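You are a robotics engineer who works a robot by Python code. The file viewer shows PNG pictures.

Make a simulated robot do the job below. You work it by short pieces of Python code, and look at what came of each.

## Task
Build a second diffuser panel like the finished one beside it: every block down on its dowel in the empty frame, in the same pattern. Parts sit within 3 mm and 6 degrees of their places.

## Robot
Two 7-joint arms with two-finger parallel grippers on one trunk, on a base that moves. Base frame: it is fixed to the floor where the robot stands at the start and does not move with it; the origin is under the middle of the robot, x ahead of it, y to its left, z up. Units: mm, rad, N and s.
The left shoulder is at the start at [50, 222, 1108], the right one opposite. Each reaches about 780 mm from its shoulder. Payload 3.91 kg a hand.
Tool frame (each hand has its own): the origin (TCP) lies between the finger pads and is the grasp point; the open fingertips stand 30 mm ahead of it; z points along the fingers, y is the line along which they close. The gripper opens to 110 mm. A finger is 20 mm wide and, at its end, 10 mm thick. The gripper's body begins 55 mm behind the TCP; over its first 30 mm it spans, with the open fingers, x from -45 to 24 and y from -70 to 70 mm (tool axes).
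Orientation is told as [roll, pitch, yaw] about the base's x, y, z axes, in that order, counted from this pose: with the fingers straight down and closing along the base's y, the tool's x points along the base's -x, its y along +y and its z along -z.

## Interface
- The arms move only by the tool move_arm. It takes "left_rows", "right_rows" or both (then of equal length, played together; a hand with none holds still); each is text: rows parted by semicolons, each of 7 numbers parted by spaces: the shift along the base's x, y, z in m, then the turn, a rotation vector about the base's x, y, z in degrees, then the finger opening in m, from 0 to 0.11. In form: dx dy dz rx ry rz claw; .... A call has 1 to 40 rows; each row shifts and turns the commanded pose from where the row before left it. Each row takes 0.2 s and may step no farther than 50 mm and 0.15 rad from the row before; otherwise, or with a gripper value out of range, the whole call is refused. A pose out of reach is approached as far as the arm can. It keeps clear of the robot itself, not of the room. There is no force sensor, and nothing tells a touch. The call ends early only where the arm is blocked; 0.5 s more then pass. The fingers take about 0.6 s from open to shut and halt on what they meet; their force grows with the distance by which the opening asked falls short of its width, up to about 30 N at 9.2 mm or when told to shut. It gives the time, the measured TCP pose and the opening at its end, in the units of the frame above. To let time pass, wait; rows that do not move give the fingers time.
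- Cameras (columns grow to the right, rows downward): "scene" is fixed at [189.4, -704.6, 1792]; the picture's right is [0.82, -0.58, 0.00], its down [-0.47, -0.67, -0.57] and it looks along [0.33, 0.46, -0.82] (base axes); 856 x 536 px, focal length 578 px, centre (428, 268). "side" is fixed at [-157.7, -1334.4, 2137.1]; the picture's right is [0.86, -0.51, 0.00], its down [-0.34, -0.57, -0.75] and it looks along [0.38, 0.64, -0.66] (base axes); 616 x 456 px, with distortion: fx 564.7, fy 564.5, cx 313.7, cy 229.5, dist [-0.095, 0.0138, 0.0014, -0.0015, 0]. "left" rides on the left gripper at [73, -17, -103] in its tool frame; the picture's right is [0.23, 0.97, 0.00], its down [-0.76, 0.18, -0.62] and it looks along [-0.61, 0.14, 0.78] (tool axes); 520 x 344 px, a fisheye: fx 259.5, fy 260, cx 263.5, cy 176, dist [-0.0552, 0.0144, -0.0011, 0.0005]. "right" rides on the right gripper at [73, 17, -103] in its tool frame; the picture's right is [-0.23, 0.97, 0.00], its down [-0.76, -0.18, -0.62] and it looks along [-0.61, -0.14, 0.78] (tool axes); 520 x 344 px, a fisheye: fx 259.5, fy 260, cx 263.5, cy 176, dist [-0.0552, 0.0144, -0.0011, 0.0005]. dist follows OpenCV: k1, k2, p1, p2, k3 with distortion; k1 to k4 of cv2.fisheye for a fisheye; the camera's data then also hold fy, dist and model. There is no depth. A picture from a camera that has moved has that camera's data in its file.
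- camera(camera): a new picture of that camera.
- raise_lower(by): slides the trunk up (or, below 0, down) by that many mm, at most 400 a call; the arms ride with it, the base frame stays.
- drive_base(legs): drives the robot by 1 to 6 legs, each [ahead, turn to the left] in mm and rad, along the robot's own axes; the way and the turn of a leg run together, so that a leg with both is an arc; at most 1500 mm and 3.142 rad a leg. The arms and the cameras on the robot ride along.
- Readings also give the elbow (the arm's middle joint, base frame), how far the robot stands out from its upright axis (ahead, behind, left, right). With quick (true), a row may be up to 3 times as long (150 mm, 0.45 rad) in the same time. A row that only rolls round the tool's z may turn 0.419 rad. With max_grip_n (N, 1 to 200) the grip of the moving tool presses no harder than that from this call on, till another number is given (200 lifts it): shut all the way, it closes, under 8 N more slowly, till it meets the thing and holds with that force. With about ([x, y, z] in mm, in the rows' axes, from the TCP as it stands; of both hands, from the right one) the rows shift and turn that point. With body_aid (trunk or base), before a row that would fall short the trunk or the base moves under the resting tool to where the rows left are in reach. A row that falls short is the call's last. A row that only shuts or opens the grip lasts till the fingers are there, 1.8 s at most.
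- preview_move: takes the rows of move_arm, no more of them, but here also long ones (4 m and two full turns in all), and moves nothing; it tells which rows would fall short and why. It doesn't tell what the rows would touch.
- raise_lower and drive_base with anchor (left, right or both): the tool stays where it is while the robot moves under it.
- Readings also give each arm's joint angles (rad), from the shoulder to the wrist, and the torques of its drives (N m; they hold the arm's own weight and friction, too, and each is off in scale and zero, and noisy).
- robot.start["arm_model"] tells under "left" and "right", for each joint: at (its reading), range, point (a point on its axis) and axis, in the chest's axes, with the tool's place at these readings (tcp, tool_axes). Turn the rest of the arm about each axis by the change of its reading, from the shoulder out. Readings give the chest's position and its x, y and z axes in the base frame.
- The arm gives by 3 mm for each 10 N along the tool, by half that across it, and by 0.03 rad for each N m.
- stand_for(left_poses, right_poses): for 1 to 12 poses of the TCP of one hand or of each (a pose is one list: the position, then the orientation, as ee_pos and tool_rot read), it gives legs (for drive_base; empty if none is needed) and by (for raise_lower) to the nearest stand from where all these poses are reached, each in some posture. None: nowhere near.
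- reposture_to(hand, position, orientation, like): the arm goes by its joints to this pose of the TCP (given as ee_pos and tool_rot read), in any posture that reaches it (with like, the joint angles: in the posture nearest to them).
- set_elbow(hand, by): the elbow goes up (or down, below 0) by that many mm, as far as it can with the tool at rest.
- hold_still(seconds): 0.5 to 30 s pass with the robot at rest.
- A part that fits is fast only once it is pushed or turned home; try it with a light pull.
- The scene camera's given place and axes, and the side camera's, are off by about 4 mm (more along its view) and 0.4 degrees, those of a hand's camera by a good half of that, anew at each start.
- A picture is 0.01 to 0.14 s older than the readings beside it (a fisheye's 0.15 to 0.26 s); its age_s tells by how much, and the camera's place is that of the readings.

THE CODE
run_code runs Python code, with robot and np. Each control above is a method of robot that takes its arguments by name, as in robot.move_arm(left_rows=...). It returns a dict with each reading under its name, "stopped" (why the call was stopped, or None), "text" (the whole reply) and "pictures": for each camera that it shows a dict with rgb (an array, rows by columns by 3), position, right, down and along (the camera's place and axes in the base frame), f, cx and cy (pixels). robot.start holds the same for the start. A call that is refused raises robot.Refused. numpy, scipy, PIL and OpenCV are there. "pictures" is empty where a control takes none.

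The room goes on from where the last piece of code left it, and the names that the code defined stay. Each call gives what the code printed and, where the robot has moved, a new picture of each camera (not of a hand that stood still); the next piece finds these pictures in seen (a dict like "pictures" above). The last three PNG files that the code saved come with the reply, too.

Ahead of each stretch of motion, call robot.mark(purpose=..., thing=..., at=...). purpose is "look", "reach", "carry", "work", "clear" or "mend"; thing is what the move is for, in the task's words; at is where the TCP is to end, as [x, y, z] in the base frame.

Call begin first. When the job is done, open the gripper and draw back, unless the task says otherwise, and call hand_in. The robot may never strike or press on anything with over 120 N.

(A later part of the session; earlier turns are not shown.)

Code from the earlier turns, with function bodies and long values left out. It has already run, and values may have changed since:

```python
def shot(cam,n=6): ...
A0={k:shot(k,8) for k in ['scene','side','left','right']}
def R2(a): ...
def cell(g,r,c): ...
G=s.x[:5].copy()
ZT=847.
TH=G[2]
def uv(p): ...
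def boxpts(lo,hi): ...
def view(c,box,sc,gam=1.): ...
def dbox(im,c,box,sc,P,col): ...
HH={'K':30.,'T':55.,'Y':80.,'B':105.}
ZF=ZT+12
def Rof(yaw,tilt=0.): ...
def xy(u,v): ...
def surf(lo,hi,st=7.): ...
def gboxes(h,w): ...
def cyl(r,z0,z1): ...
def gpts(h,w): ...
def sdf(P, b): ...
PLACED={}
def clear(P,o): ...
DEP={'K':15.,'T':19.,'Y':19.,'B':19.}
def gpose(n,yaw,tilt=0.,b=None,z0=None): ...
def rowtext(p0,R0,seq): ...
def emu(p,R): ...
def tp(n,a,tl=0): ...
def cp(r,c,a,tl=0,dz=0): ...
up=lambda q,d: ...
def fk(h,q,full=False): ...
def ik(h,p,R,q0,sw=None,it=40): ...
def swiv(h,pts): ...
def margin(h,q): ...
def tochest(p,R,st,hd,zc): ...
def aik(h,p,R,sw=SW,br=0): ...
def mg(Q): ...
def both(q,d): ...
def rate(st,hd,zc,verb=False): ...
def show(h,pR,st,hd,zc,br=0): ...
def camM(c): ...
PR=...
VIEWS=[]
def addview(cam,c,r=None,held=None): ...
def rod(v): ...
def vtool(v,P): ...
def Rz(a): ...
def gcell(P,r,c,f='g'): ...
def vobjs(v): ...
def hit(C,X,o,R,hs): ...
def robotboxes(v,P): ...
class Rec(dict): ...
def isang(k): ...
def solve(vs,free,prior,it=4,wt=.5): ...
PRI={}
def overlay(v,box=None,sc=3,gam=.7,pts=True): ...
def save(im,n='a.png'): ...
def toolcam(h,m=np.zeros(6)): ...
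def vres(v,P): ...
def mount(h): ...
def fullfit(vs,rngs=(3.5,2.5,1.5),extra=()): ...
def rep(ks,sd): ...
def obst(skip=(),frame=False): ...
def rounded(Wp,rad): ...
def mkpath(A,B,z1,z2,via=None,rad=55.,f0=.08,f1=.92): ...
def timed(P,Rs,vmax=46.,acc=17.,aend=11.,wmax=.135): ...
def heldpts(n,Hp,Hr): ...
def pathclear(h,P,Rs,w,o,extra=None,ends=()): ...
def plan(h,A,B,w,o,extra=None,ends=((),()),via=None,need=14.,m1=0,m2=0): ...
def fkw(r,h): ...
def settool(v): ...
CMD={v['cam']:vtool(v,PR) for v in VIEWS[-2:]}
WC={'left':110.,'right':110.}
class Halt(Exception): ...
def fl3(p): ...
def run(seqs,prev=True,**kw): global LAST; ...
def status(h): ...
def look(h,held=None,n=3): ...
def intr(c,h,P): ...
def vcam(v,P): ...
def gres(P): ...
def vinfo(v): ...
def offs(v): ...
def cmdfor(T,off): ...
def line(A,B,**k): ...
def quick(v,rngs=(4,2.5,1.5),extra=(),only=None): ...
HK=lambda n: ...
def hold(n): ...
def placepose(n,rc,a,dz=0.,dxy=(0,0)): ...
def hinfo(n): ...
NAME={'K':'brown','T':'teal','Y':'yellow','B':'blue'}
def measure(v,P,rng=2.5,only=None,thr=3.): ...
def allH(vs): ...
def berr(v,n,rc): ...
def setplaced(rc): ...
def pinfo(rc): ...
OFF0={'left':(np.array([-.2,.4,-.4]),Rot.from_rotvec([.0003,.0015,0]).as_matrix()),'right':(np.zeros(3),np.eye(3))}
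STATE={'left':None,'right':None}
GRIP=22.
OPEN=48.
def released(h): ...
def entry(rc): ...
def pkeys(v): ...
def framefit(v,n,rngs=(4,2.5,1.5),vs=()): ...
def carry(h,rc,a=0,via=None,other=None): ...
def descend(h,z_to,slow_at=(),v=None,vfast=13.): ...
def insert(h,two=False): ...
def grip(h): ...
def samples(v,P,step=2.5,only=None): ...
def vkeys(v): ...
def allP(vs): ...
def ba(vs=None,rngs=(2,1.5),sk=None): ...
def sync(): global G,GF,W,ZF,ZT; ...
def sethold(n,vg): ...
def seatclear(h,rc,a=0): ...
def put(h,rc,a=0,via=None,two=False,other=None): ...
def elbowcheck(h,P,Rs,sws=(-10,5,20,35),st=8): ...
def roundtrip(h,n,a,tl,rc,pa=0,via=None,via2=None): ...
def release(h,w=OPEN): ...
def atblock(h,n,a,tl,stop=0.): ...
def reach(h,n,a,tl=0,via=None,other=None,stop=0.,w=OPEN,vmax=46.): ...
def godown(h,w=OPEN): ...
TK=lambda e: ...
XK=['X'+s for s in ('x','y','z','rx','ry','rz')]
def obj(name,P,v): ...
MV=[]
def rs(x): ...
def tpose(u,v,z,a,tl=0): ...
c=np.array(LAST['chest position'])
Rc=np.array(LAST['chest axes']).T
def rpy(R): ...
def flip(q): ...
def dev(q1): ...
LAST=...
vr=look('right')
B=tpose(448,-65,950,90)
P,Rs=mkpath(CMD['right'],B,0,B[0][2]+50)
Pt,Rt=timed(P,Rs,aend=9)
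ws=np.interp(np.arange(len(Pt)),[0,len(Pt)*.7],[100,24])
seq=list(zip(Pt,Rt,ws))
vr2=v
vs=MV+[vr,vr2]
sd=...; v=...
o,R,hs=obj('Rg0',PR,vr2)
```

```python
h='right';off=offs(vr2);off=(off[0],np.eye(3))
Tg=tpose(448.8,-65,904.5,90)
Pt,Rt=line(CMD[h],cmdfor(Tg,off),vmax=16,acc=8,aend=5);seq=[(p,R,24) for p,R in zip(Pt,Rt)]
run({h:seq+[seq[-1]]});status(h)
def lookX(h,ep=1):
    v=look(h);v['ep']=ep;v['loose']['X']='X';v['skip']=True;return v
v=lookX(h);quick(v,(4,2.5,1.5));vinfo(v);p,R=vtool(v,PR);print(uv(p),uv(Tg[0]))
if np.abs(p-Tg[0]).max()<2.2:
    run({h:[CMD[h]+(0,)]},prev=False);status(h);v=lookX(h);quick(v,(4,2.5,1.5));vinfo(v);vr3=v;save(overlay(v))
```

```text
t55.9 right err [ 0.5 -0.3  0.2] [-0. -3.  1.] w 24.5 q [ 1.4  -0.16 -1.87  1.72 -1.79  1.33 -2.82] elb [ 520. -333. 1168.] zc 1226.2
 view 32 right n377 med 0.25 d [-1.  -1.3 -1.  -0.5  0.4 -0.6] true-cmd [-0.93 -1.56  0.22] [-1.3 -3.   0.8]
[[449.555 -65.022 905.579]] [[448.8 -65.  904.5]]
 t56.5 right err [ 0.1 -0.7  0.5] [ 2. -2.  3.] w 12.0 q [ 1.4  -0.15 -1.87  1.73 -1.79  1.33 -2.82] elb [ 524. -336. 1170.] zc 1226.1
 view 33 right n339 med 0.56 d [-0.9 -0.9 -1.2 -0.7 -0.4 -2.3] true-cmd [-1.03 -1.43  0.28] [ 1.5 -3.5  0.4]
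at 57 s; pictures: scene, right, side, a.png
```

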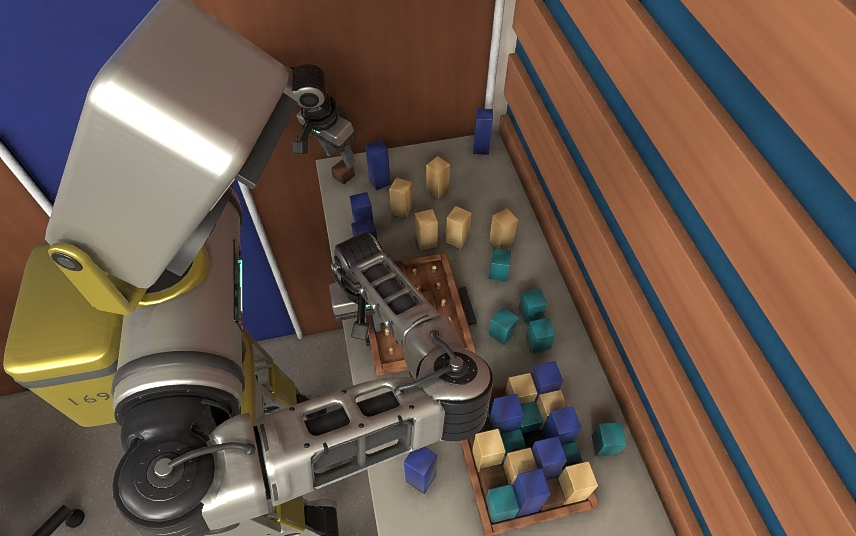

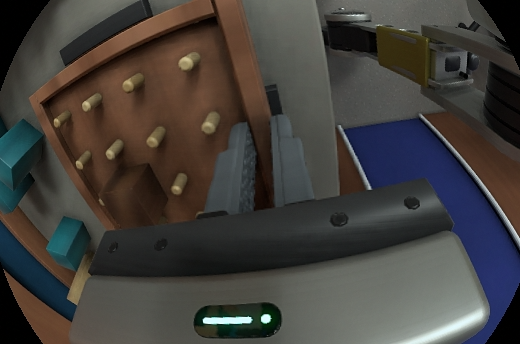

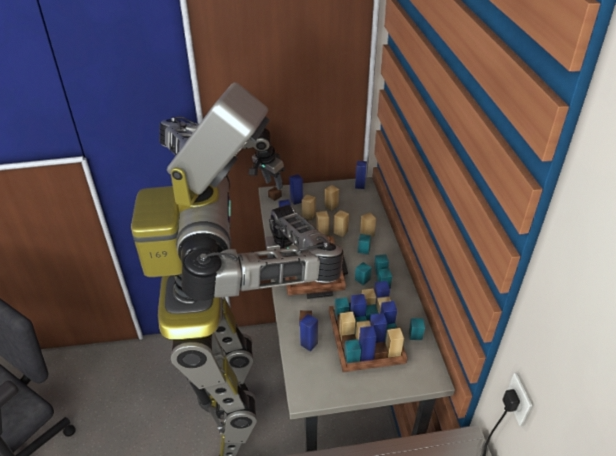

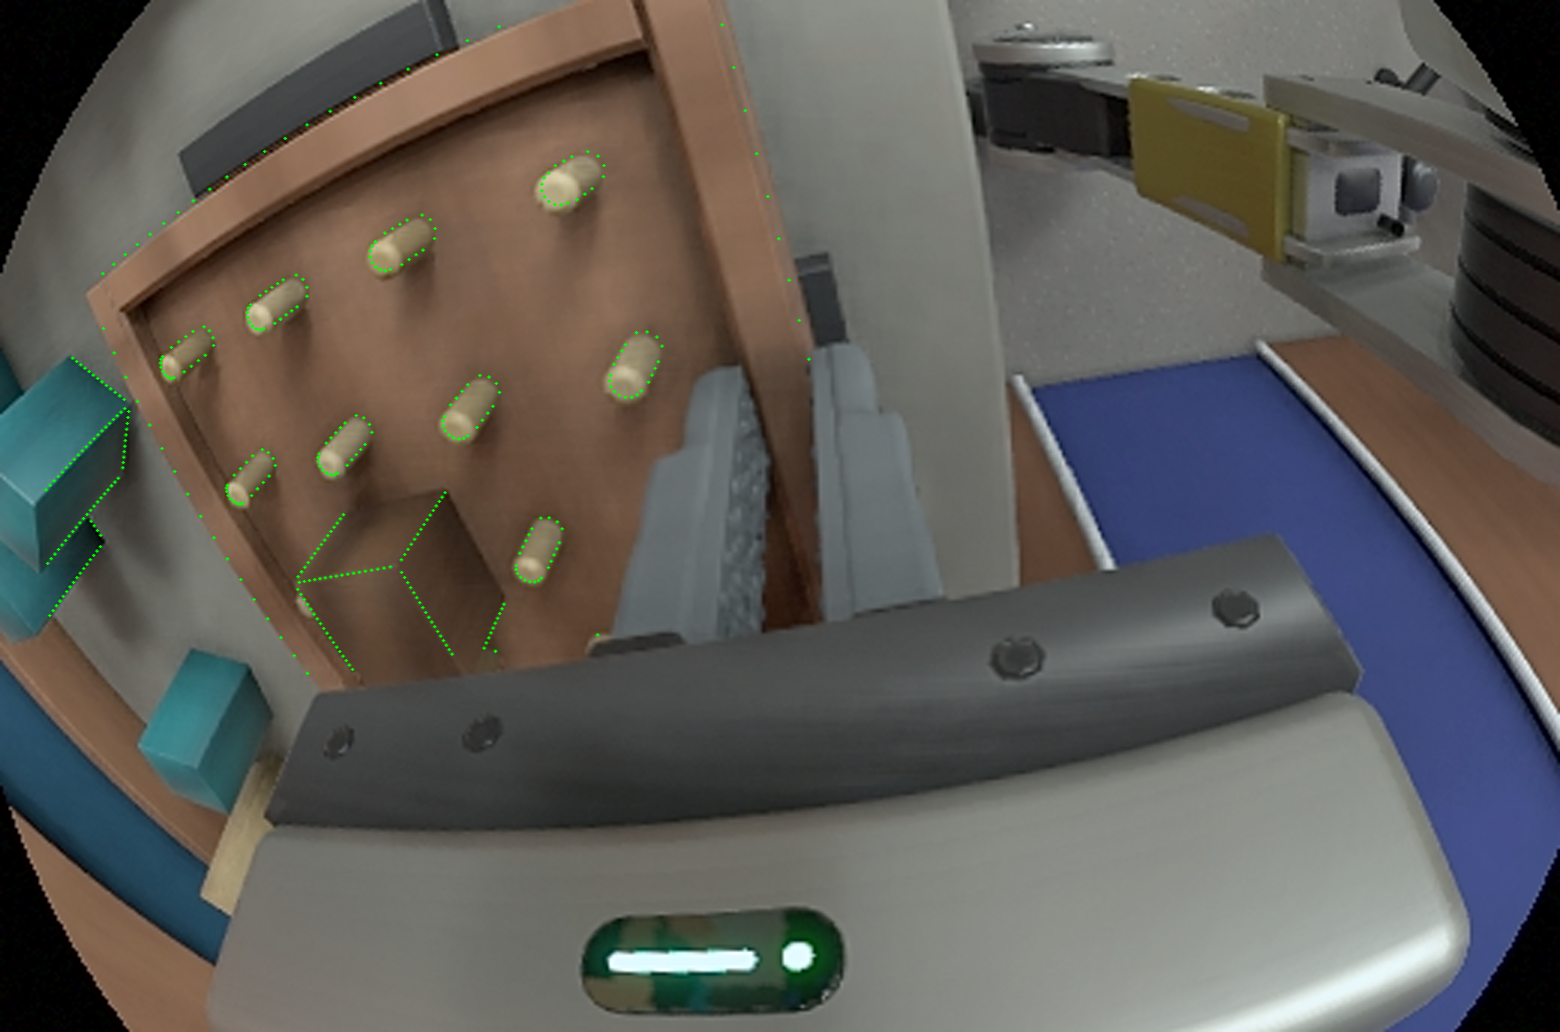

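```python
p0,R0=CMD[h];A=Rz(TH);t1=np.array([PR[q] for q in TK(1)])
d=A@[8.4,-3.3,0];seq=[(p0+d*s,R0,0) for s in (.25,.6,.9,1.)]
tip=p0+d+[0,0,-27];
for s in (.2,.5,.8,1.):
    Rr=A@rod(-t1[3:]*s)@A.T;pp=tip+[0,0,-9.9*s]+A@[.2*s,0,0];seq.append((pp+Rr@[0,0,27],Rr@R0,0))
run({h:seq+[seq[-1]]});status(h);print(LAST['right_joint torques'],vr3['r']['right_joint torques'])
for k in TK(2): PR[k]=0.
v=lookX(h,2);vr4=v
for rng in (5,3,2,1.5):
    measure(v,PR,rng,only=lambda n:n!='LX');sd=solve([v],TK(2)+vkeys(v),PRI,it=3)
rep(TK(2),sd);vinfo(v);save(overlay(v))
```

```text
t58.4 right err [0.6 0.5 5.6] [11. -2.  3.] w 12.0 q [ 1.4  -0.18 -1.9   1.69 -1.8   1.35 -2.82] elb [ 521. -327. 1170.] zc 1227.4
[8.46, -0.41, 1.41, 0.03, -0.22, 0.3, 0.19] [9.38, -0.69, 3.62, 1.24, 0.1, 0.34, 0.0]
T2x 0.614(0.78), T2y 1.075(0.26), T2z -1.819(0.64), T2rx 0.031(0.00), T2ry 0.021(0.00), T2rz -0.003(0.00)
 view 34 right n273 med 0.45 d [-0.9 -0.4 -1.2  0.2  0.4 -0.3] true-cmd [-0.42  0.01  4.38] [10.8 -1.4  1.7]
at 58 s; pictures: scene, right, side, a.png
```

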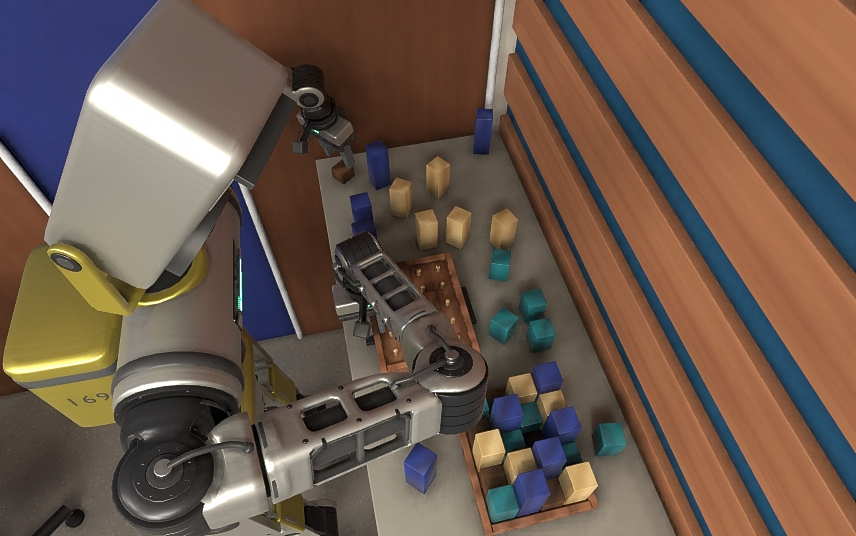

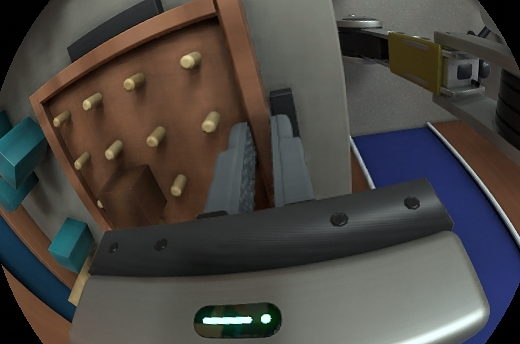

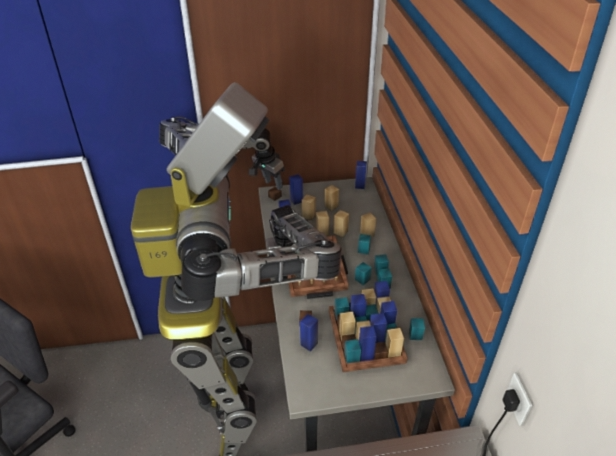

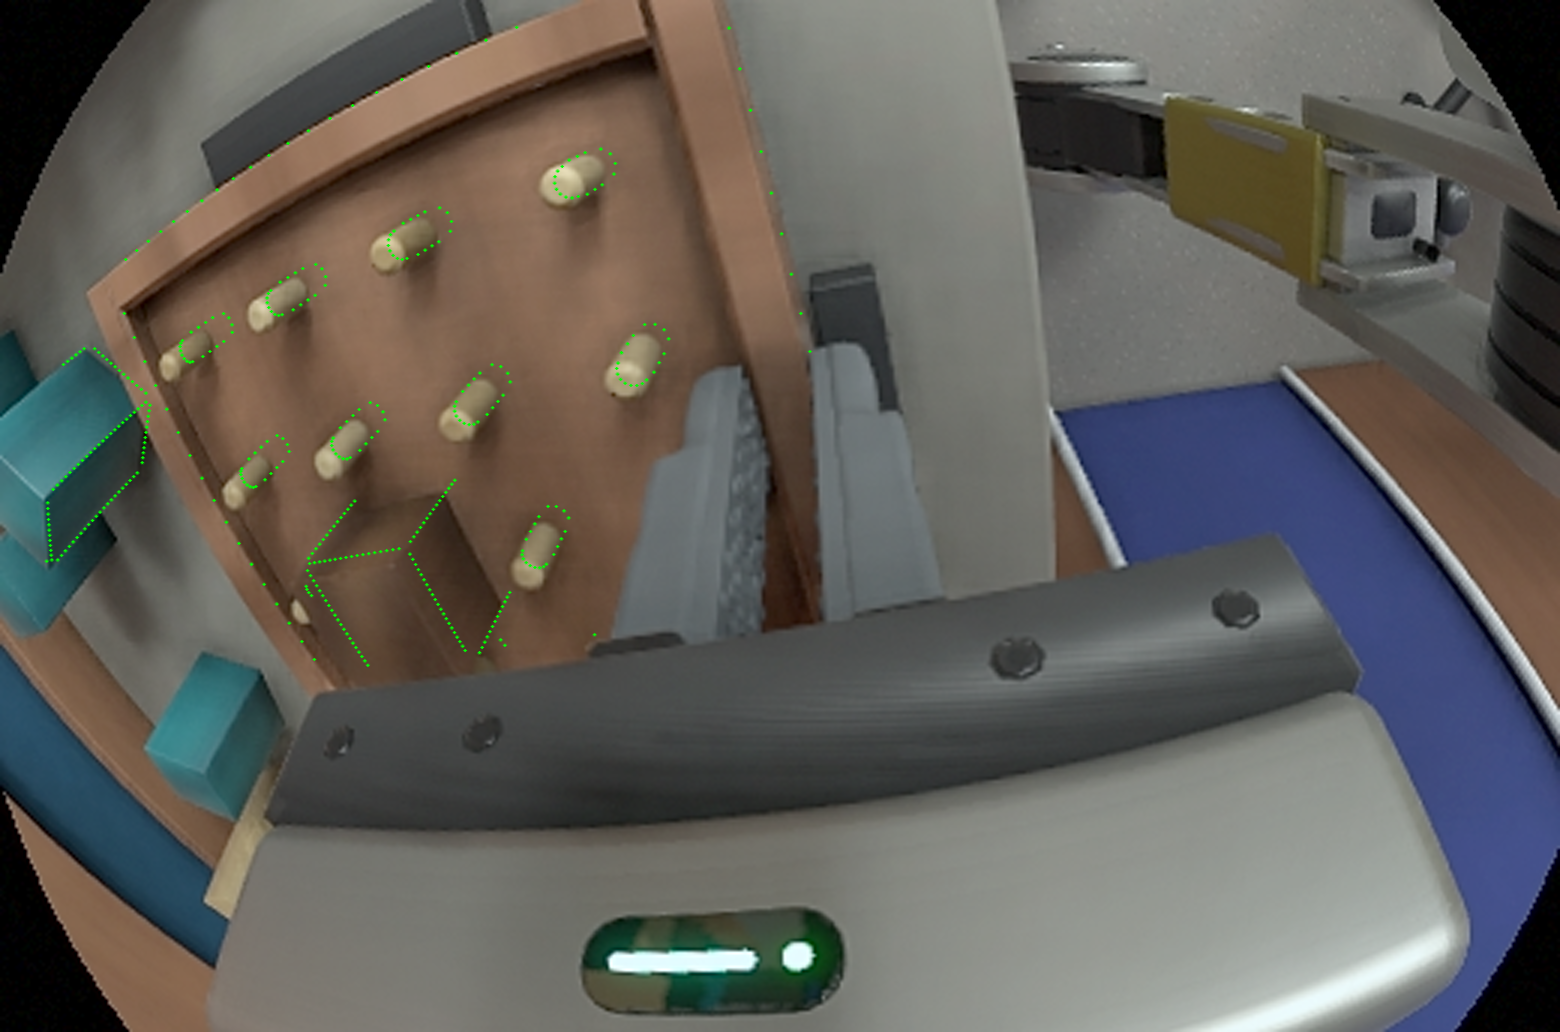

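```python
def fitT(v,e,rngs=(5,3,2,1.5),vs=()):
    for rng in rngs:
        for u in [v]+list(vs): measure(u,PR,rng if u is v else 1.5,only=lambda n:n!='LX')
        sd=solve([v]+list(vs),TK(e)+vkeys(v),PRI,it=3)
    rep(TK(e),sd);vinfo(v);t=np.array([PR[q] for q in TK(e)])
    print({nm:(rod(t[3:])@q+t[:3]-q).round(1) for nm,q in dict(near=np.array([-89,0,0.]),far=np.array([89,0,0.]),left=np.array([0,108,0.]),right=np.array([0,-108,0.])).items()})
for k,x in zip(TK(2),[0.5,1,4,.02,.005,0]): PR[k]=x
fitT(vr4,2);save(overlay(vr4))
sc2=shot('scene',4);box=(340,225,500,390);save(np.hstack([view(A0['scene'],box,5,.8),view(sc2,box,5,.8)]),'b.png')
```

```text
T2x 1.240(0.72), T2y 1.704(0.22), T2z 4.339(0.49), T2rx 0.051(0.00), T2ry -0.015(0.00), T2rz 0.003(0.00)
 view 34 right n362 med 0.26 d [-1.8 -0.2 -2.4  0.5  0.9 -0.5] true-cmd [-1.33  0.23  3.26] [11.1 -0.9  1.5]
{'near': array([1.2, 1.5, 3. ]), 'far': array([1.2, 1.9, 5.7]), 'left': array([0.9, 1.6, 9.8]), 'right': array([ 1.6,  1.8, -1.1])}
at 58 s; pictures: a.png, b.png
```

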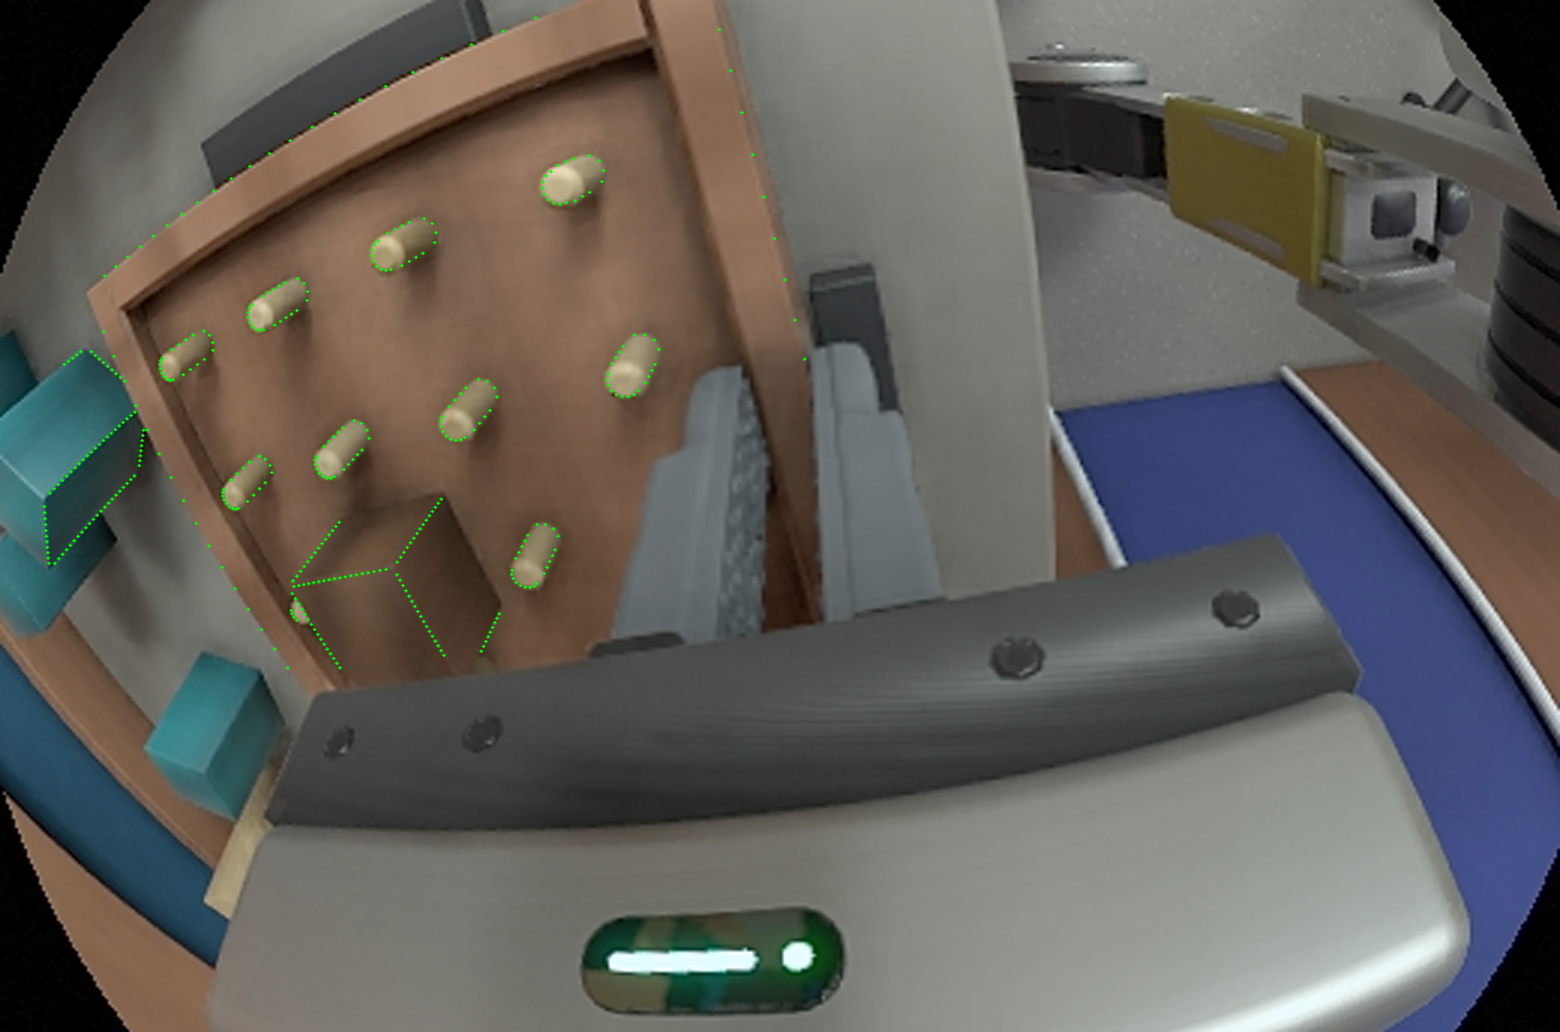

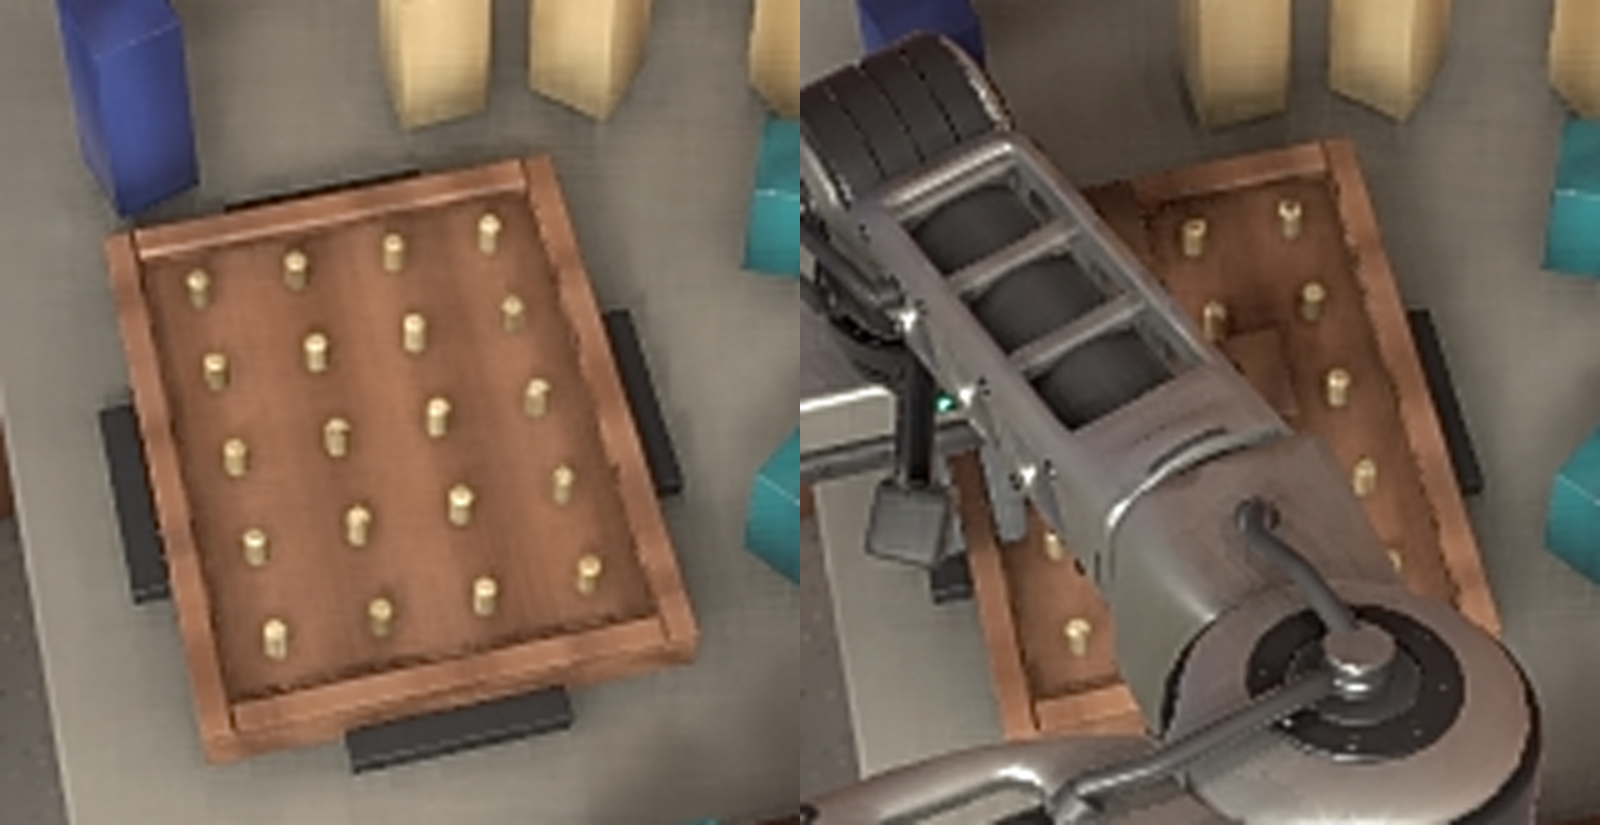

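```python
p0,R0=CMD[h]
d=A@[-.6,-3.4,4.2];seq=[(p0+d*[.3,.3,1],R0,0),(p0+d,R0,0),(p0+d,R0,0)]
piv=np.r_[xy(456,-154),ZT]
for s in (.3,.7,1.):
    Rr=A@rod([-.047*s,0,0])@A.T;seq.append((piv+Rr@(p0+d-piv)+A@[0,-2.2*s,0],Rr@R0,0))
print(uv([q[0] for q in seq]).round(1),uv(p0))
run({h:seq+[seq[-1]]});status(h);print(LAST['right_joint torques'])
for k,x in zip(TK(3),[0.5,0,0,0,0,0]): PR[k]=x
vr5=lookX(h,3);fitT(vr5,3);save(overlay(vr5))
sc2=shot('scene',4);box=(340,225,500,390);save(np.hstack([view(A0['scene'],box,5,.8),view(sc2,box,5,.8)]),'b.png')
```

```text
[[457.2 -66.3 899.6]
 [456.8 -68.7 899.6]
 [456.8 -68.7 899.6]
 [456.8 -68.6 898.4]
 [456.8 -68.5 896.8]
 [456.8 -68.5 895.5]] [[457.386 -65.304 895.412]]
 t60.1 right err [-0.5  2.2  2.7] [17. -2.  7.] w 12.0 q [ 1.4  -0.21 -1.91  1.66 -1.78  1.37 -2.83] elb [ 518. -319. 1173.] zc 1227.5
[9.35, 0.99, 1.72, 0.07, 0.11, 1.67, 0.12]
T3x 1.005(0.90), T3y 0.180(0.90), T3z 1.003(0.91), T3rx 0.008(0.00), T3ry -0.005(0.00), T3rz 0.015(0.00)
 view 35 right n298 med 0.30 d [ 0.  0. -0.  0. -0. -0.] true-cmd [0.43 2.44 1.45] [15.5 -1.2  8. ]
{'near': array([ 1. , -1.2,  0.5]), 'far': array([1. , 1.5, 1.5]), 'left': array([-0.6,  0.2,  1.9]), 'right': array([2.7, 0.2, 0.1])}
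at 60 s; pictures: scene, right, side, a.png, b.png
```

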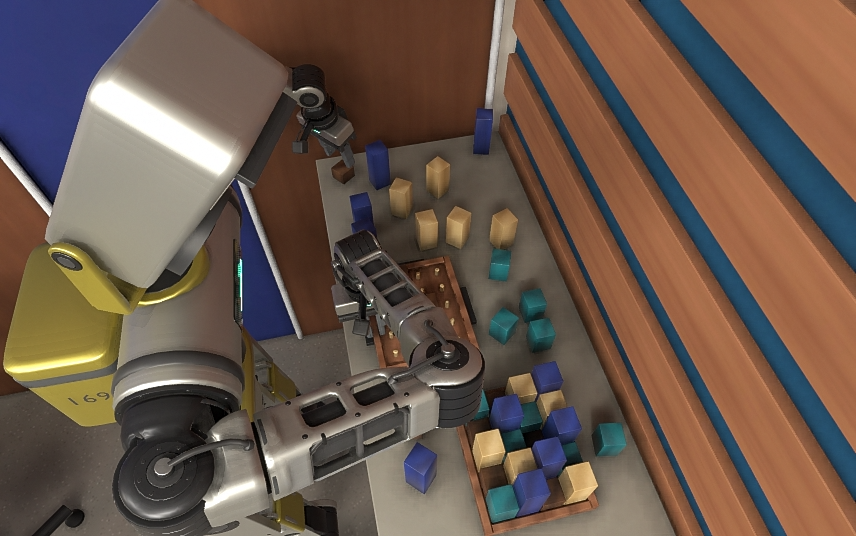

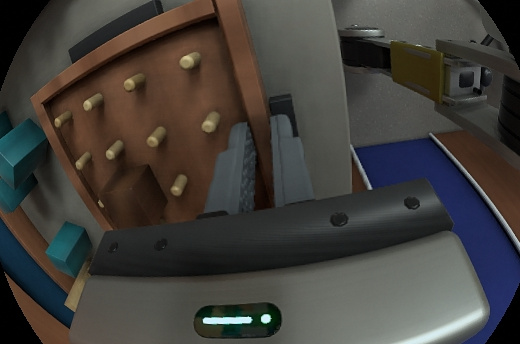

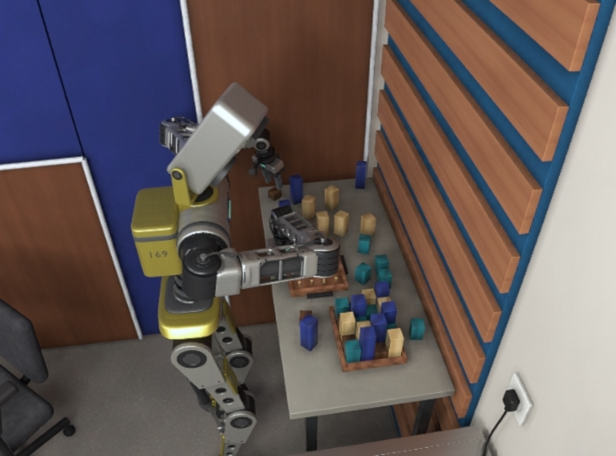

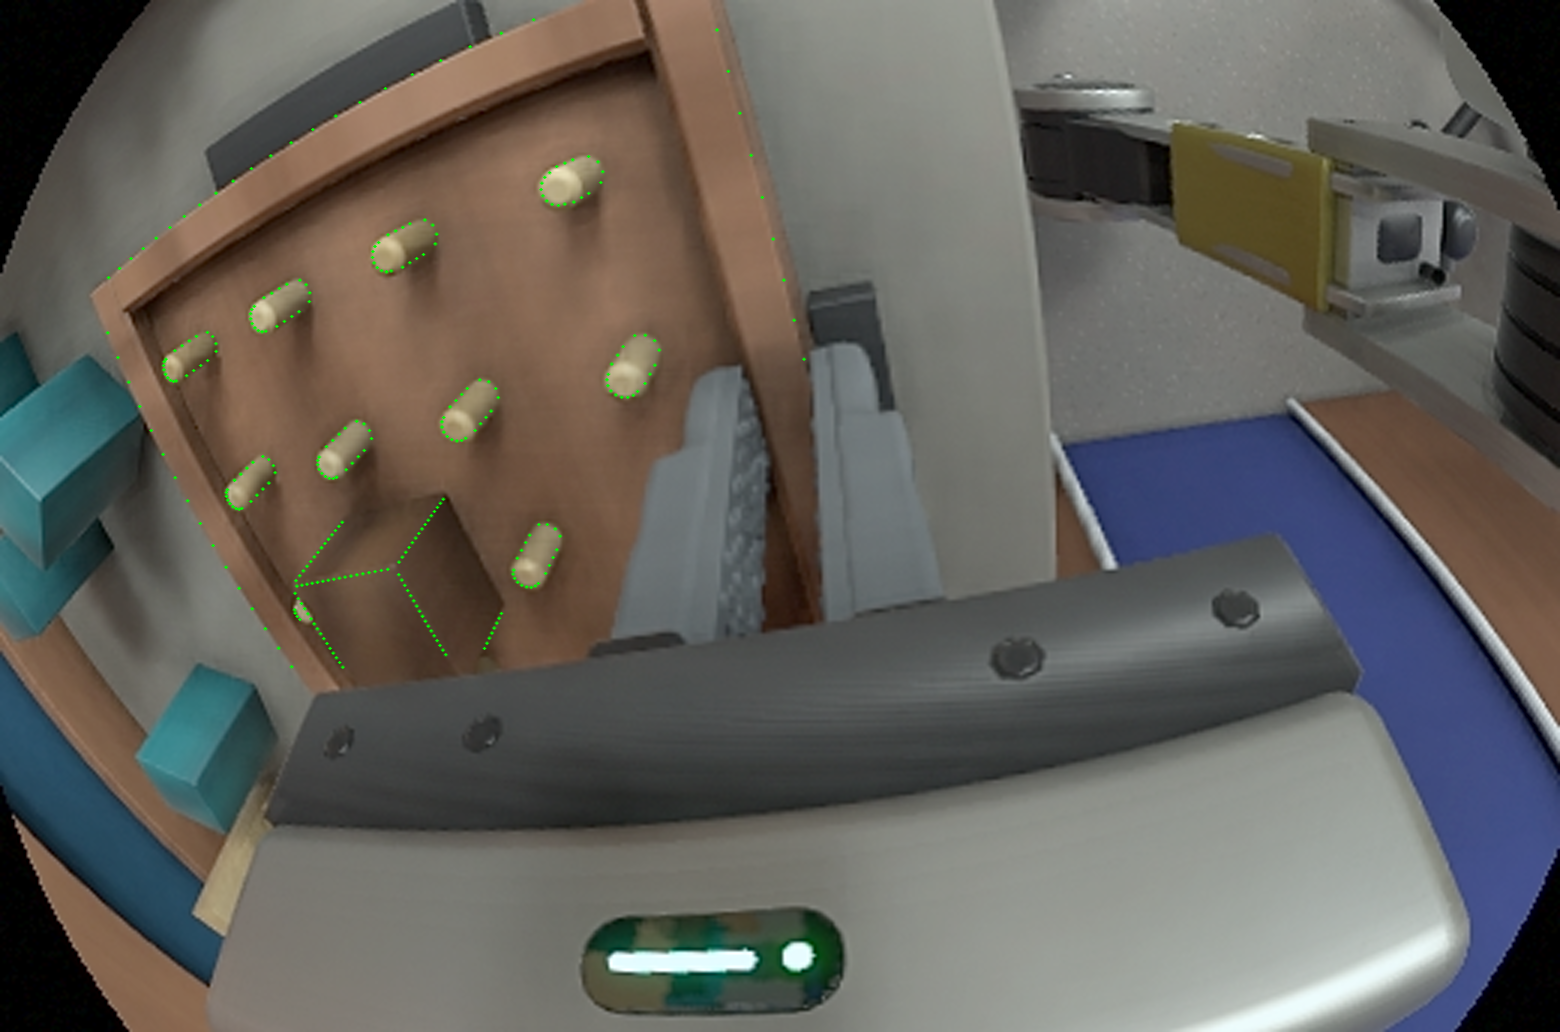

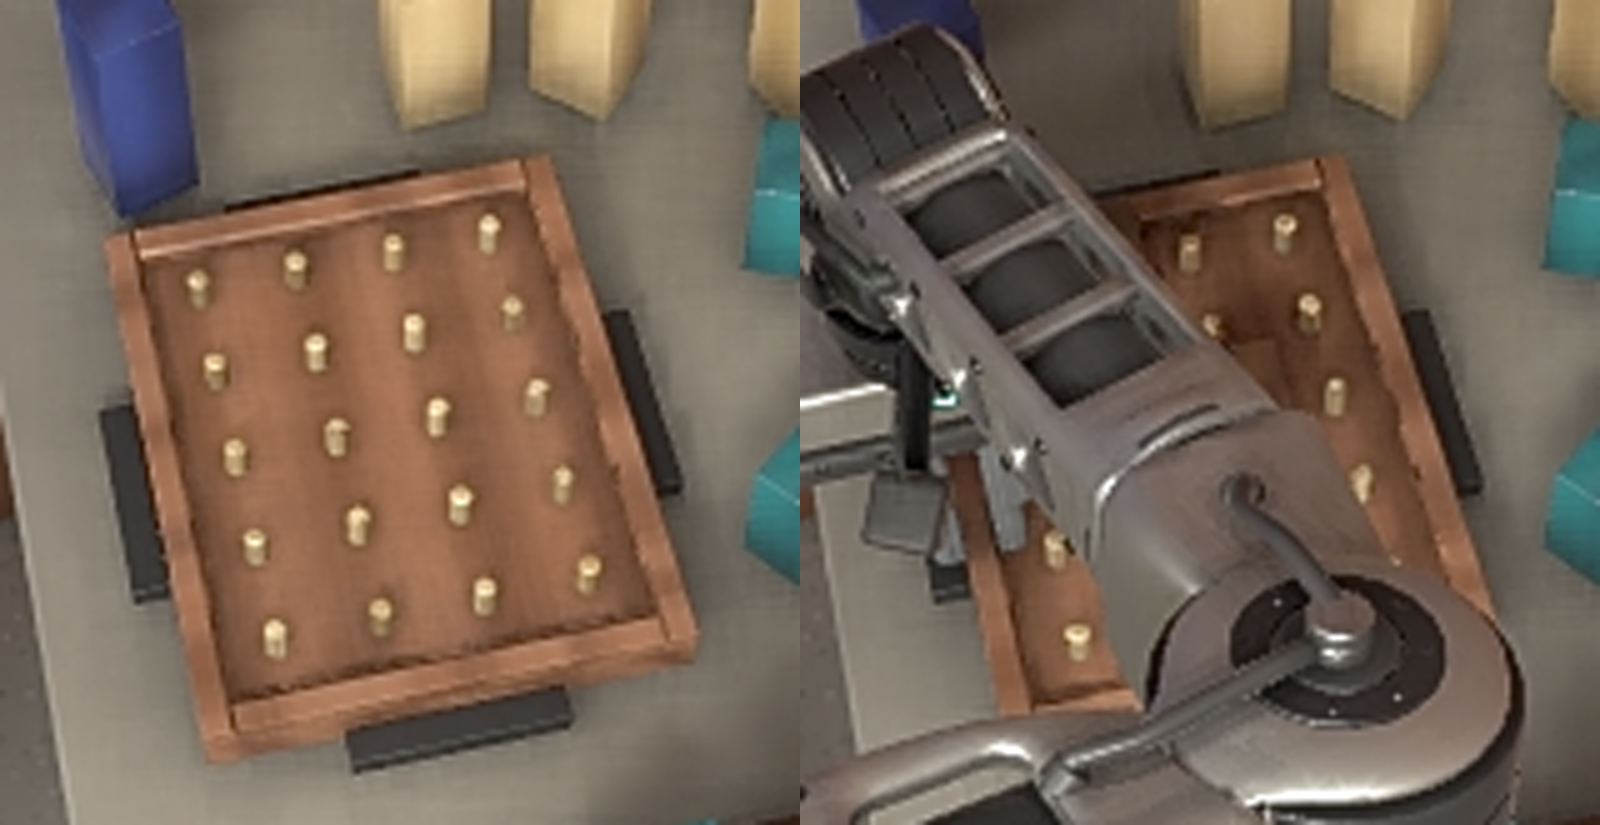

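```python
for v in VIEWS: v['skip']=True
DEP.update(K=11.5,T=16.,Y=16.,B=16.);REL=43.
PR['ga']+=.013;PR['gx']+=.3;sync()
def dowels(skip=None):
    return {'D%d%d'%(r,c):np.r_[cell(G,r,c),G[2],4,4,ZF,ZF+16.5] for r in range(5) for c in range(4) if (r,c) not in PLACED and (r,c)!=skip}
def seatclear(h,rc,a=0):
    p,R=placepose(STATE[h]['n'],rc,a,-2.5);o=obst();o.update(dowels(rc));c=clear(gpts(h,REL)@R.T+p,o);print(' clearance at seat',c)
    if c[0]<3.: raise Halt('tight seat')
def release(h):
    s=STATE[h];e,rv=s['fin'];p,R=CMD[h];seq=[]
    robot.mark(purpose='clear',thing='placed '+NAME[s['n'][0]]+' block',at=fl3(p+[0,0,30]))
    if np.abs(e[:2]).max()>.9:
        p=p+np.r_[-R2(G[2])@e[:2],2.];seq=[(p,R,GRIP),(p,R,GRIP)];s['fin']=(e*.2,rv);print(' nudged')
    run({h:seq+[(p,R,REL)]},prev=False);w=LAST[h+'_gripper_width'];print(' released, width',w)
    if w<REL-2.5: raise Halt('not open')
    released(h)
def widths(h,Pt,w):
    z0=CMD[h][0][2];far=np.linalg.norm(Pt-CMD[h][0],axis=1)>45;return np.where(np.maximum.accumulate(far),w,WC[h])
def reach(h,n,a,tl=0,via=None,other=None,stop=0.,w=OPEN,vmax=46.,m1=None):
    Tg=tp(n,a,tl);B=cmdfor(up(Tg,stop),OFF0[h]);o=obst(frame=True);o.pop('table');rel=STATE[h] is not None
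    if rel: o['P%d%d'%STATE[h]['rc']]=np.r_[cell(G,*STATE[h]['rc']),G[2],18,18,ZT,ZF+HH[STATE[h]['n'][0]]]
    P,Rs,info=plan(h,CMD[h],B,w,o,None,(['frame'],[]),via,m1=m1 if m1 is not None else (45 if rel else 0),m2=45 if not stop else 15);print(' reach',n,info)
    if rel:
        Pt,Rt=timed(P,Rs,aend=9,vmax=vmax)
        if not other:
            t=robot.preview_move(**{h+'_rows':rowtext(*CMD[h],[(p,R,w) for p,R in zip(Pt,Rt)])})['text']
            if 'every row is in reach' not in t: raise Halt(t)
        release(h);P,Rs=mkpath(CMD[h],B,P[0][2]+info['up'],B[0][2]+info['down'],via)
    Pt,Rt=timed(P,Rs,aend=9,vmax=vmax,acc=14)
    robot.mark(purpose='reach',thing=NAME[n[0]]+' block',at=fl3(Tg[0]))
    run({h:list(zip(Pt,Rt,widths(h,Pt,w))),**(other or {})},prev=bool(other) or not rel);status(h)
    return atblock(h,n,a,tl,stop)
robot.mark(purpose='clear',thing='empty frame',at=fl3(CMD['right'][0]+[0,0,40]))
run({'right':[CMD['right']+(20,)]},prev=False);status('right')
OFF0['right']=(np.array([-.6,-.6,-.2]),np.eye(3))
v=reach('right','K5',79,0,m1=60);save(overlay(v))
```

```text
t61.2 right err [0.  0.5 0.4] [ 2. -3.  1.] w 19.6 q [ 1.4  -0.21 -1.92  1.66 -1.78  1.38 -2.82] elb [ 515. -321. 1172.] zc 1227.4
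 reach K5 {'up': 60, 'down': 45, 'minclear': (np.float64(5.8), 'K5')}
 t63.8 right err [ 0.6 -0.9  2. ] [ 0. -1.  1.] w 48.0 q [ 1.44  0.5  -1.97  2.13 -1.93  1.25 -2.86] elb [ 495. -527. 1184.] zc 1227.4
 view 36 right n467 med 0.24 d [-1.4 -1.5 -1.1  2.1  1.8  0.7] true-cmd [ 0.15 -2.6   0.65] [2.  0.9 0.7]
 grasp err (tool x,y,z) [ 1.12 -1.55 -0.85] block upd [ 0.024 -0.235  0.002]
at 64 s; pictures: scene, right, side, a.png
```

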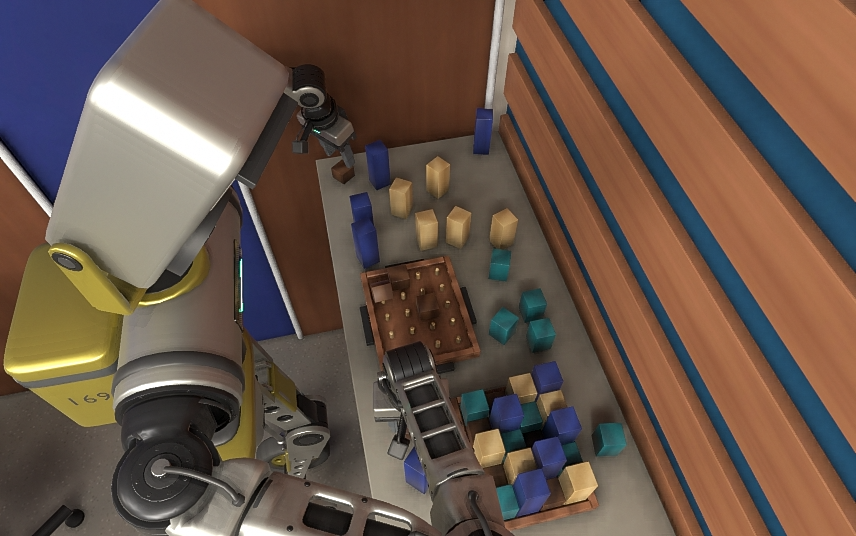

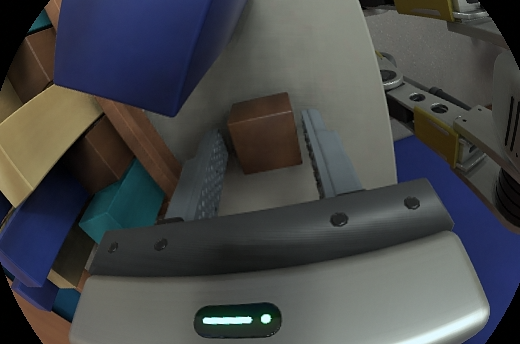

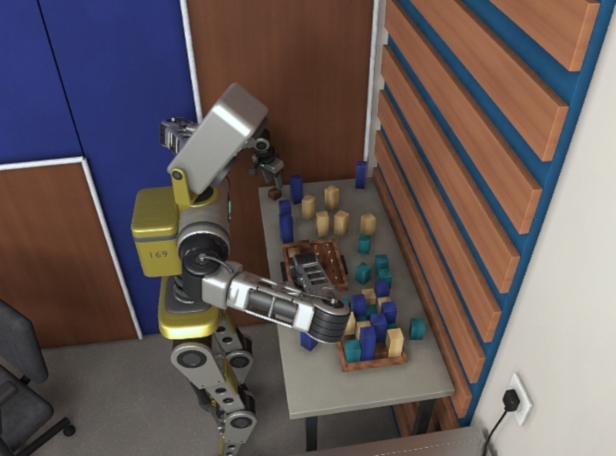

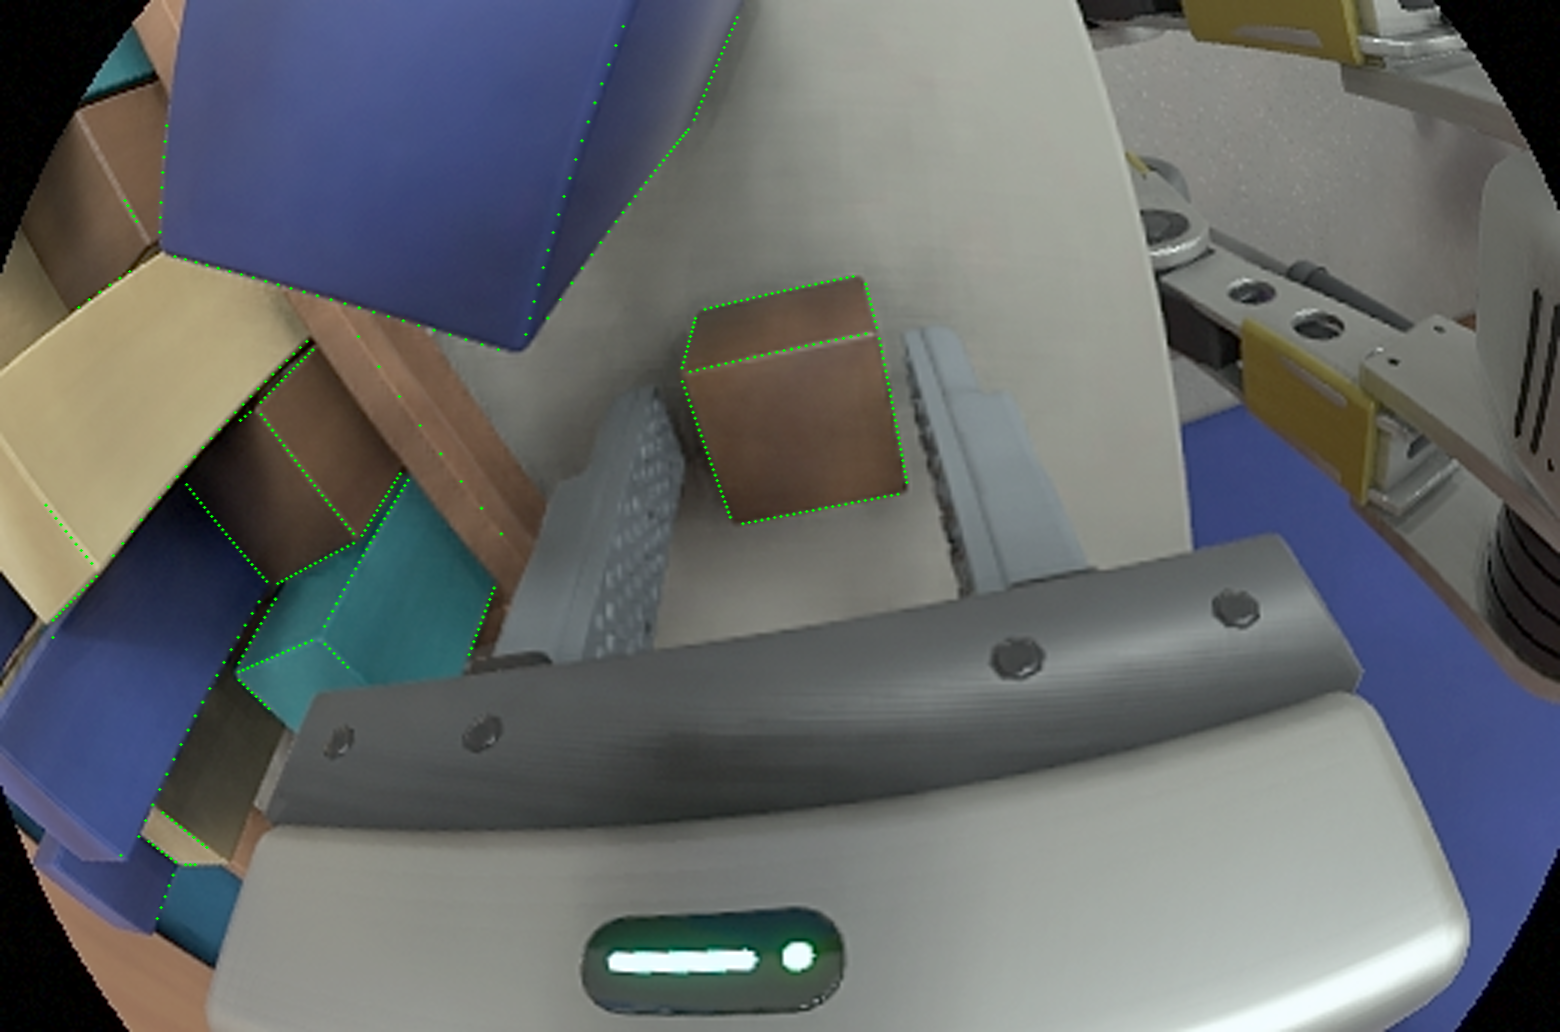

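```python
# the leaning block rode along with the frame
t=np.array([PR[q] for q in TK(1)]);cc=np.r_[G[:2],ZT];Xc=np.array([PR[k] for k in XK[:3]])
Xn=cc+A@rod(t[3:]).T@A.T@(Xc-cc-A@t[:3]);PR.update(zip(XK[:3],Xn));PR['Xrx']-=t[3];PR['Xry']=0.;PR['Xrz']=.013;print(uv(Xn),PR['Xrx'])
XIN=True
_obst3=obst
def obst(skip=(),frame=False):
    o=_obst3(skip,frame)
    if XIN and 'X' not in skip: o['X']=np.r_[PR['Xx'],PR['Xy'],TH,18,24,ZT,PR['Xz']+24]
    return o
_look=look
def look(h,held=None,n=3):
    v=_look(h,held,n)
    if XIN: v['loose']['X']='X'
    return v
def framefit(v,n,rngs=(4,2.5,1.5),vs=()):
    for k,sg in zip(['gx','gy','ga'],[.35,.35,.003]): PRI[k]=(PR[k],sg)
    xk=XK if 'X' in v['loose'] else []
    for k in xk: PRI[k]=(PR[k],.05 if 'r' in k else 2.)
    for i,rng in enumerate(rngs):
        measure(v,PR,rng);m=v['m'];m['s']=m['s']*np.array([2.5 if (k[0] in 'LF' or k[:2]=='Rf') else 1. for k in m['N']])
        sd=solve([v]+list(vs),vkeys(v)+[k for u in vs for k in vkeys(u)]+(HK(n) if n else [])+(pkeys(v)+xk if i else [])+['gx','gy','ga'],PRI,it=2)
    sync();print(' frame',uv(G[:2])[0].round(2),round((G[2]-TH)*1e3,1));return sd
sv=addview('scene',shot('scene',5),LAST);sv['loose']['X']='X'
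for rng in (1.5,1.2):
    measure(sv,PR,rng);sd=solve([sv],['gx','gy','ga'],{},it=2)
sync();print(uv(G[:2]),G[2]-TH)
save(np.hstack([overlay(sv,(345,240,490,380),6,.7),view(sv['c'],(350,250,420,320),12,.6)]),'b.png')
grip('right');seatclear('right',(3,0),90);v=carry('right',(3,0),90);save(overlay(v))
```

```text
[[483.068   3.535 883.69 ]] -0.8584182987607948
[[540.039 -46.43 ]] 0.017227851420616724
 width 35.1
 view 38 right n416 med 0.25 d [-1.7 -1.4 -0.2  0.3  2.4 -1. ] true-cmd [-0.35 -2.25  1.16] [ 0.2  1.4 -0.9]
 hold before closing [-1.21 -0.58 19.86] [ 1.4 -0.6 -4.4]
 held [-0.89 -0.43 19.26] [ 1.9 -3.7 -1.5]
 clearance at seat (np.float64(2.9), 'D31')
Traceback (most recent call last):
  File "code62", line 29, in <module>
    grip('right');seatclear('right',(3,0),90);v=carry('right',(3,0),90);save(overlay(v))
                  ~~~~~~~~~^^^^^^^^^^^^^^^^^^
  File "code61", line 9, in seatclear
    if c[0]<3.: raise Halt('tight seat')
                ^^^^^^^^^^^^^^^^^^^^^^^^
Halt: tight seat
at 64 s; pictures: scene, right, side, b.png
```

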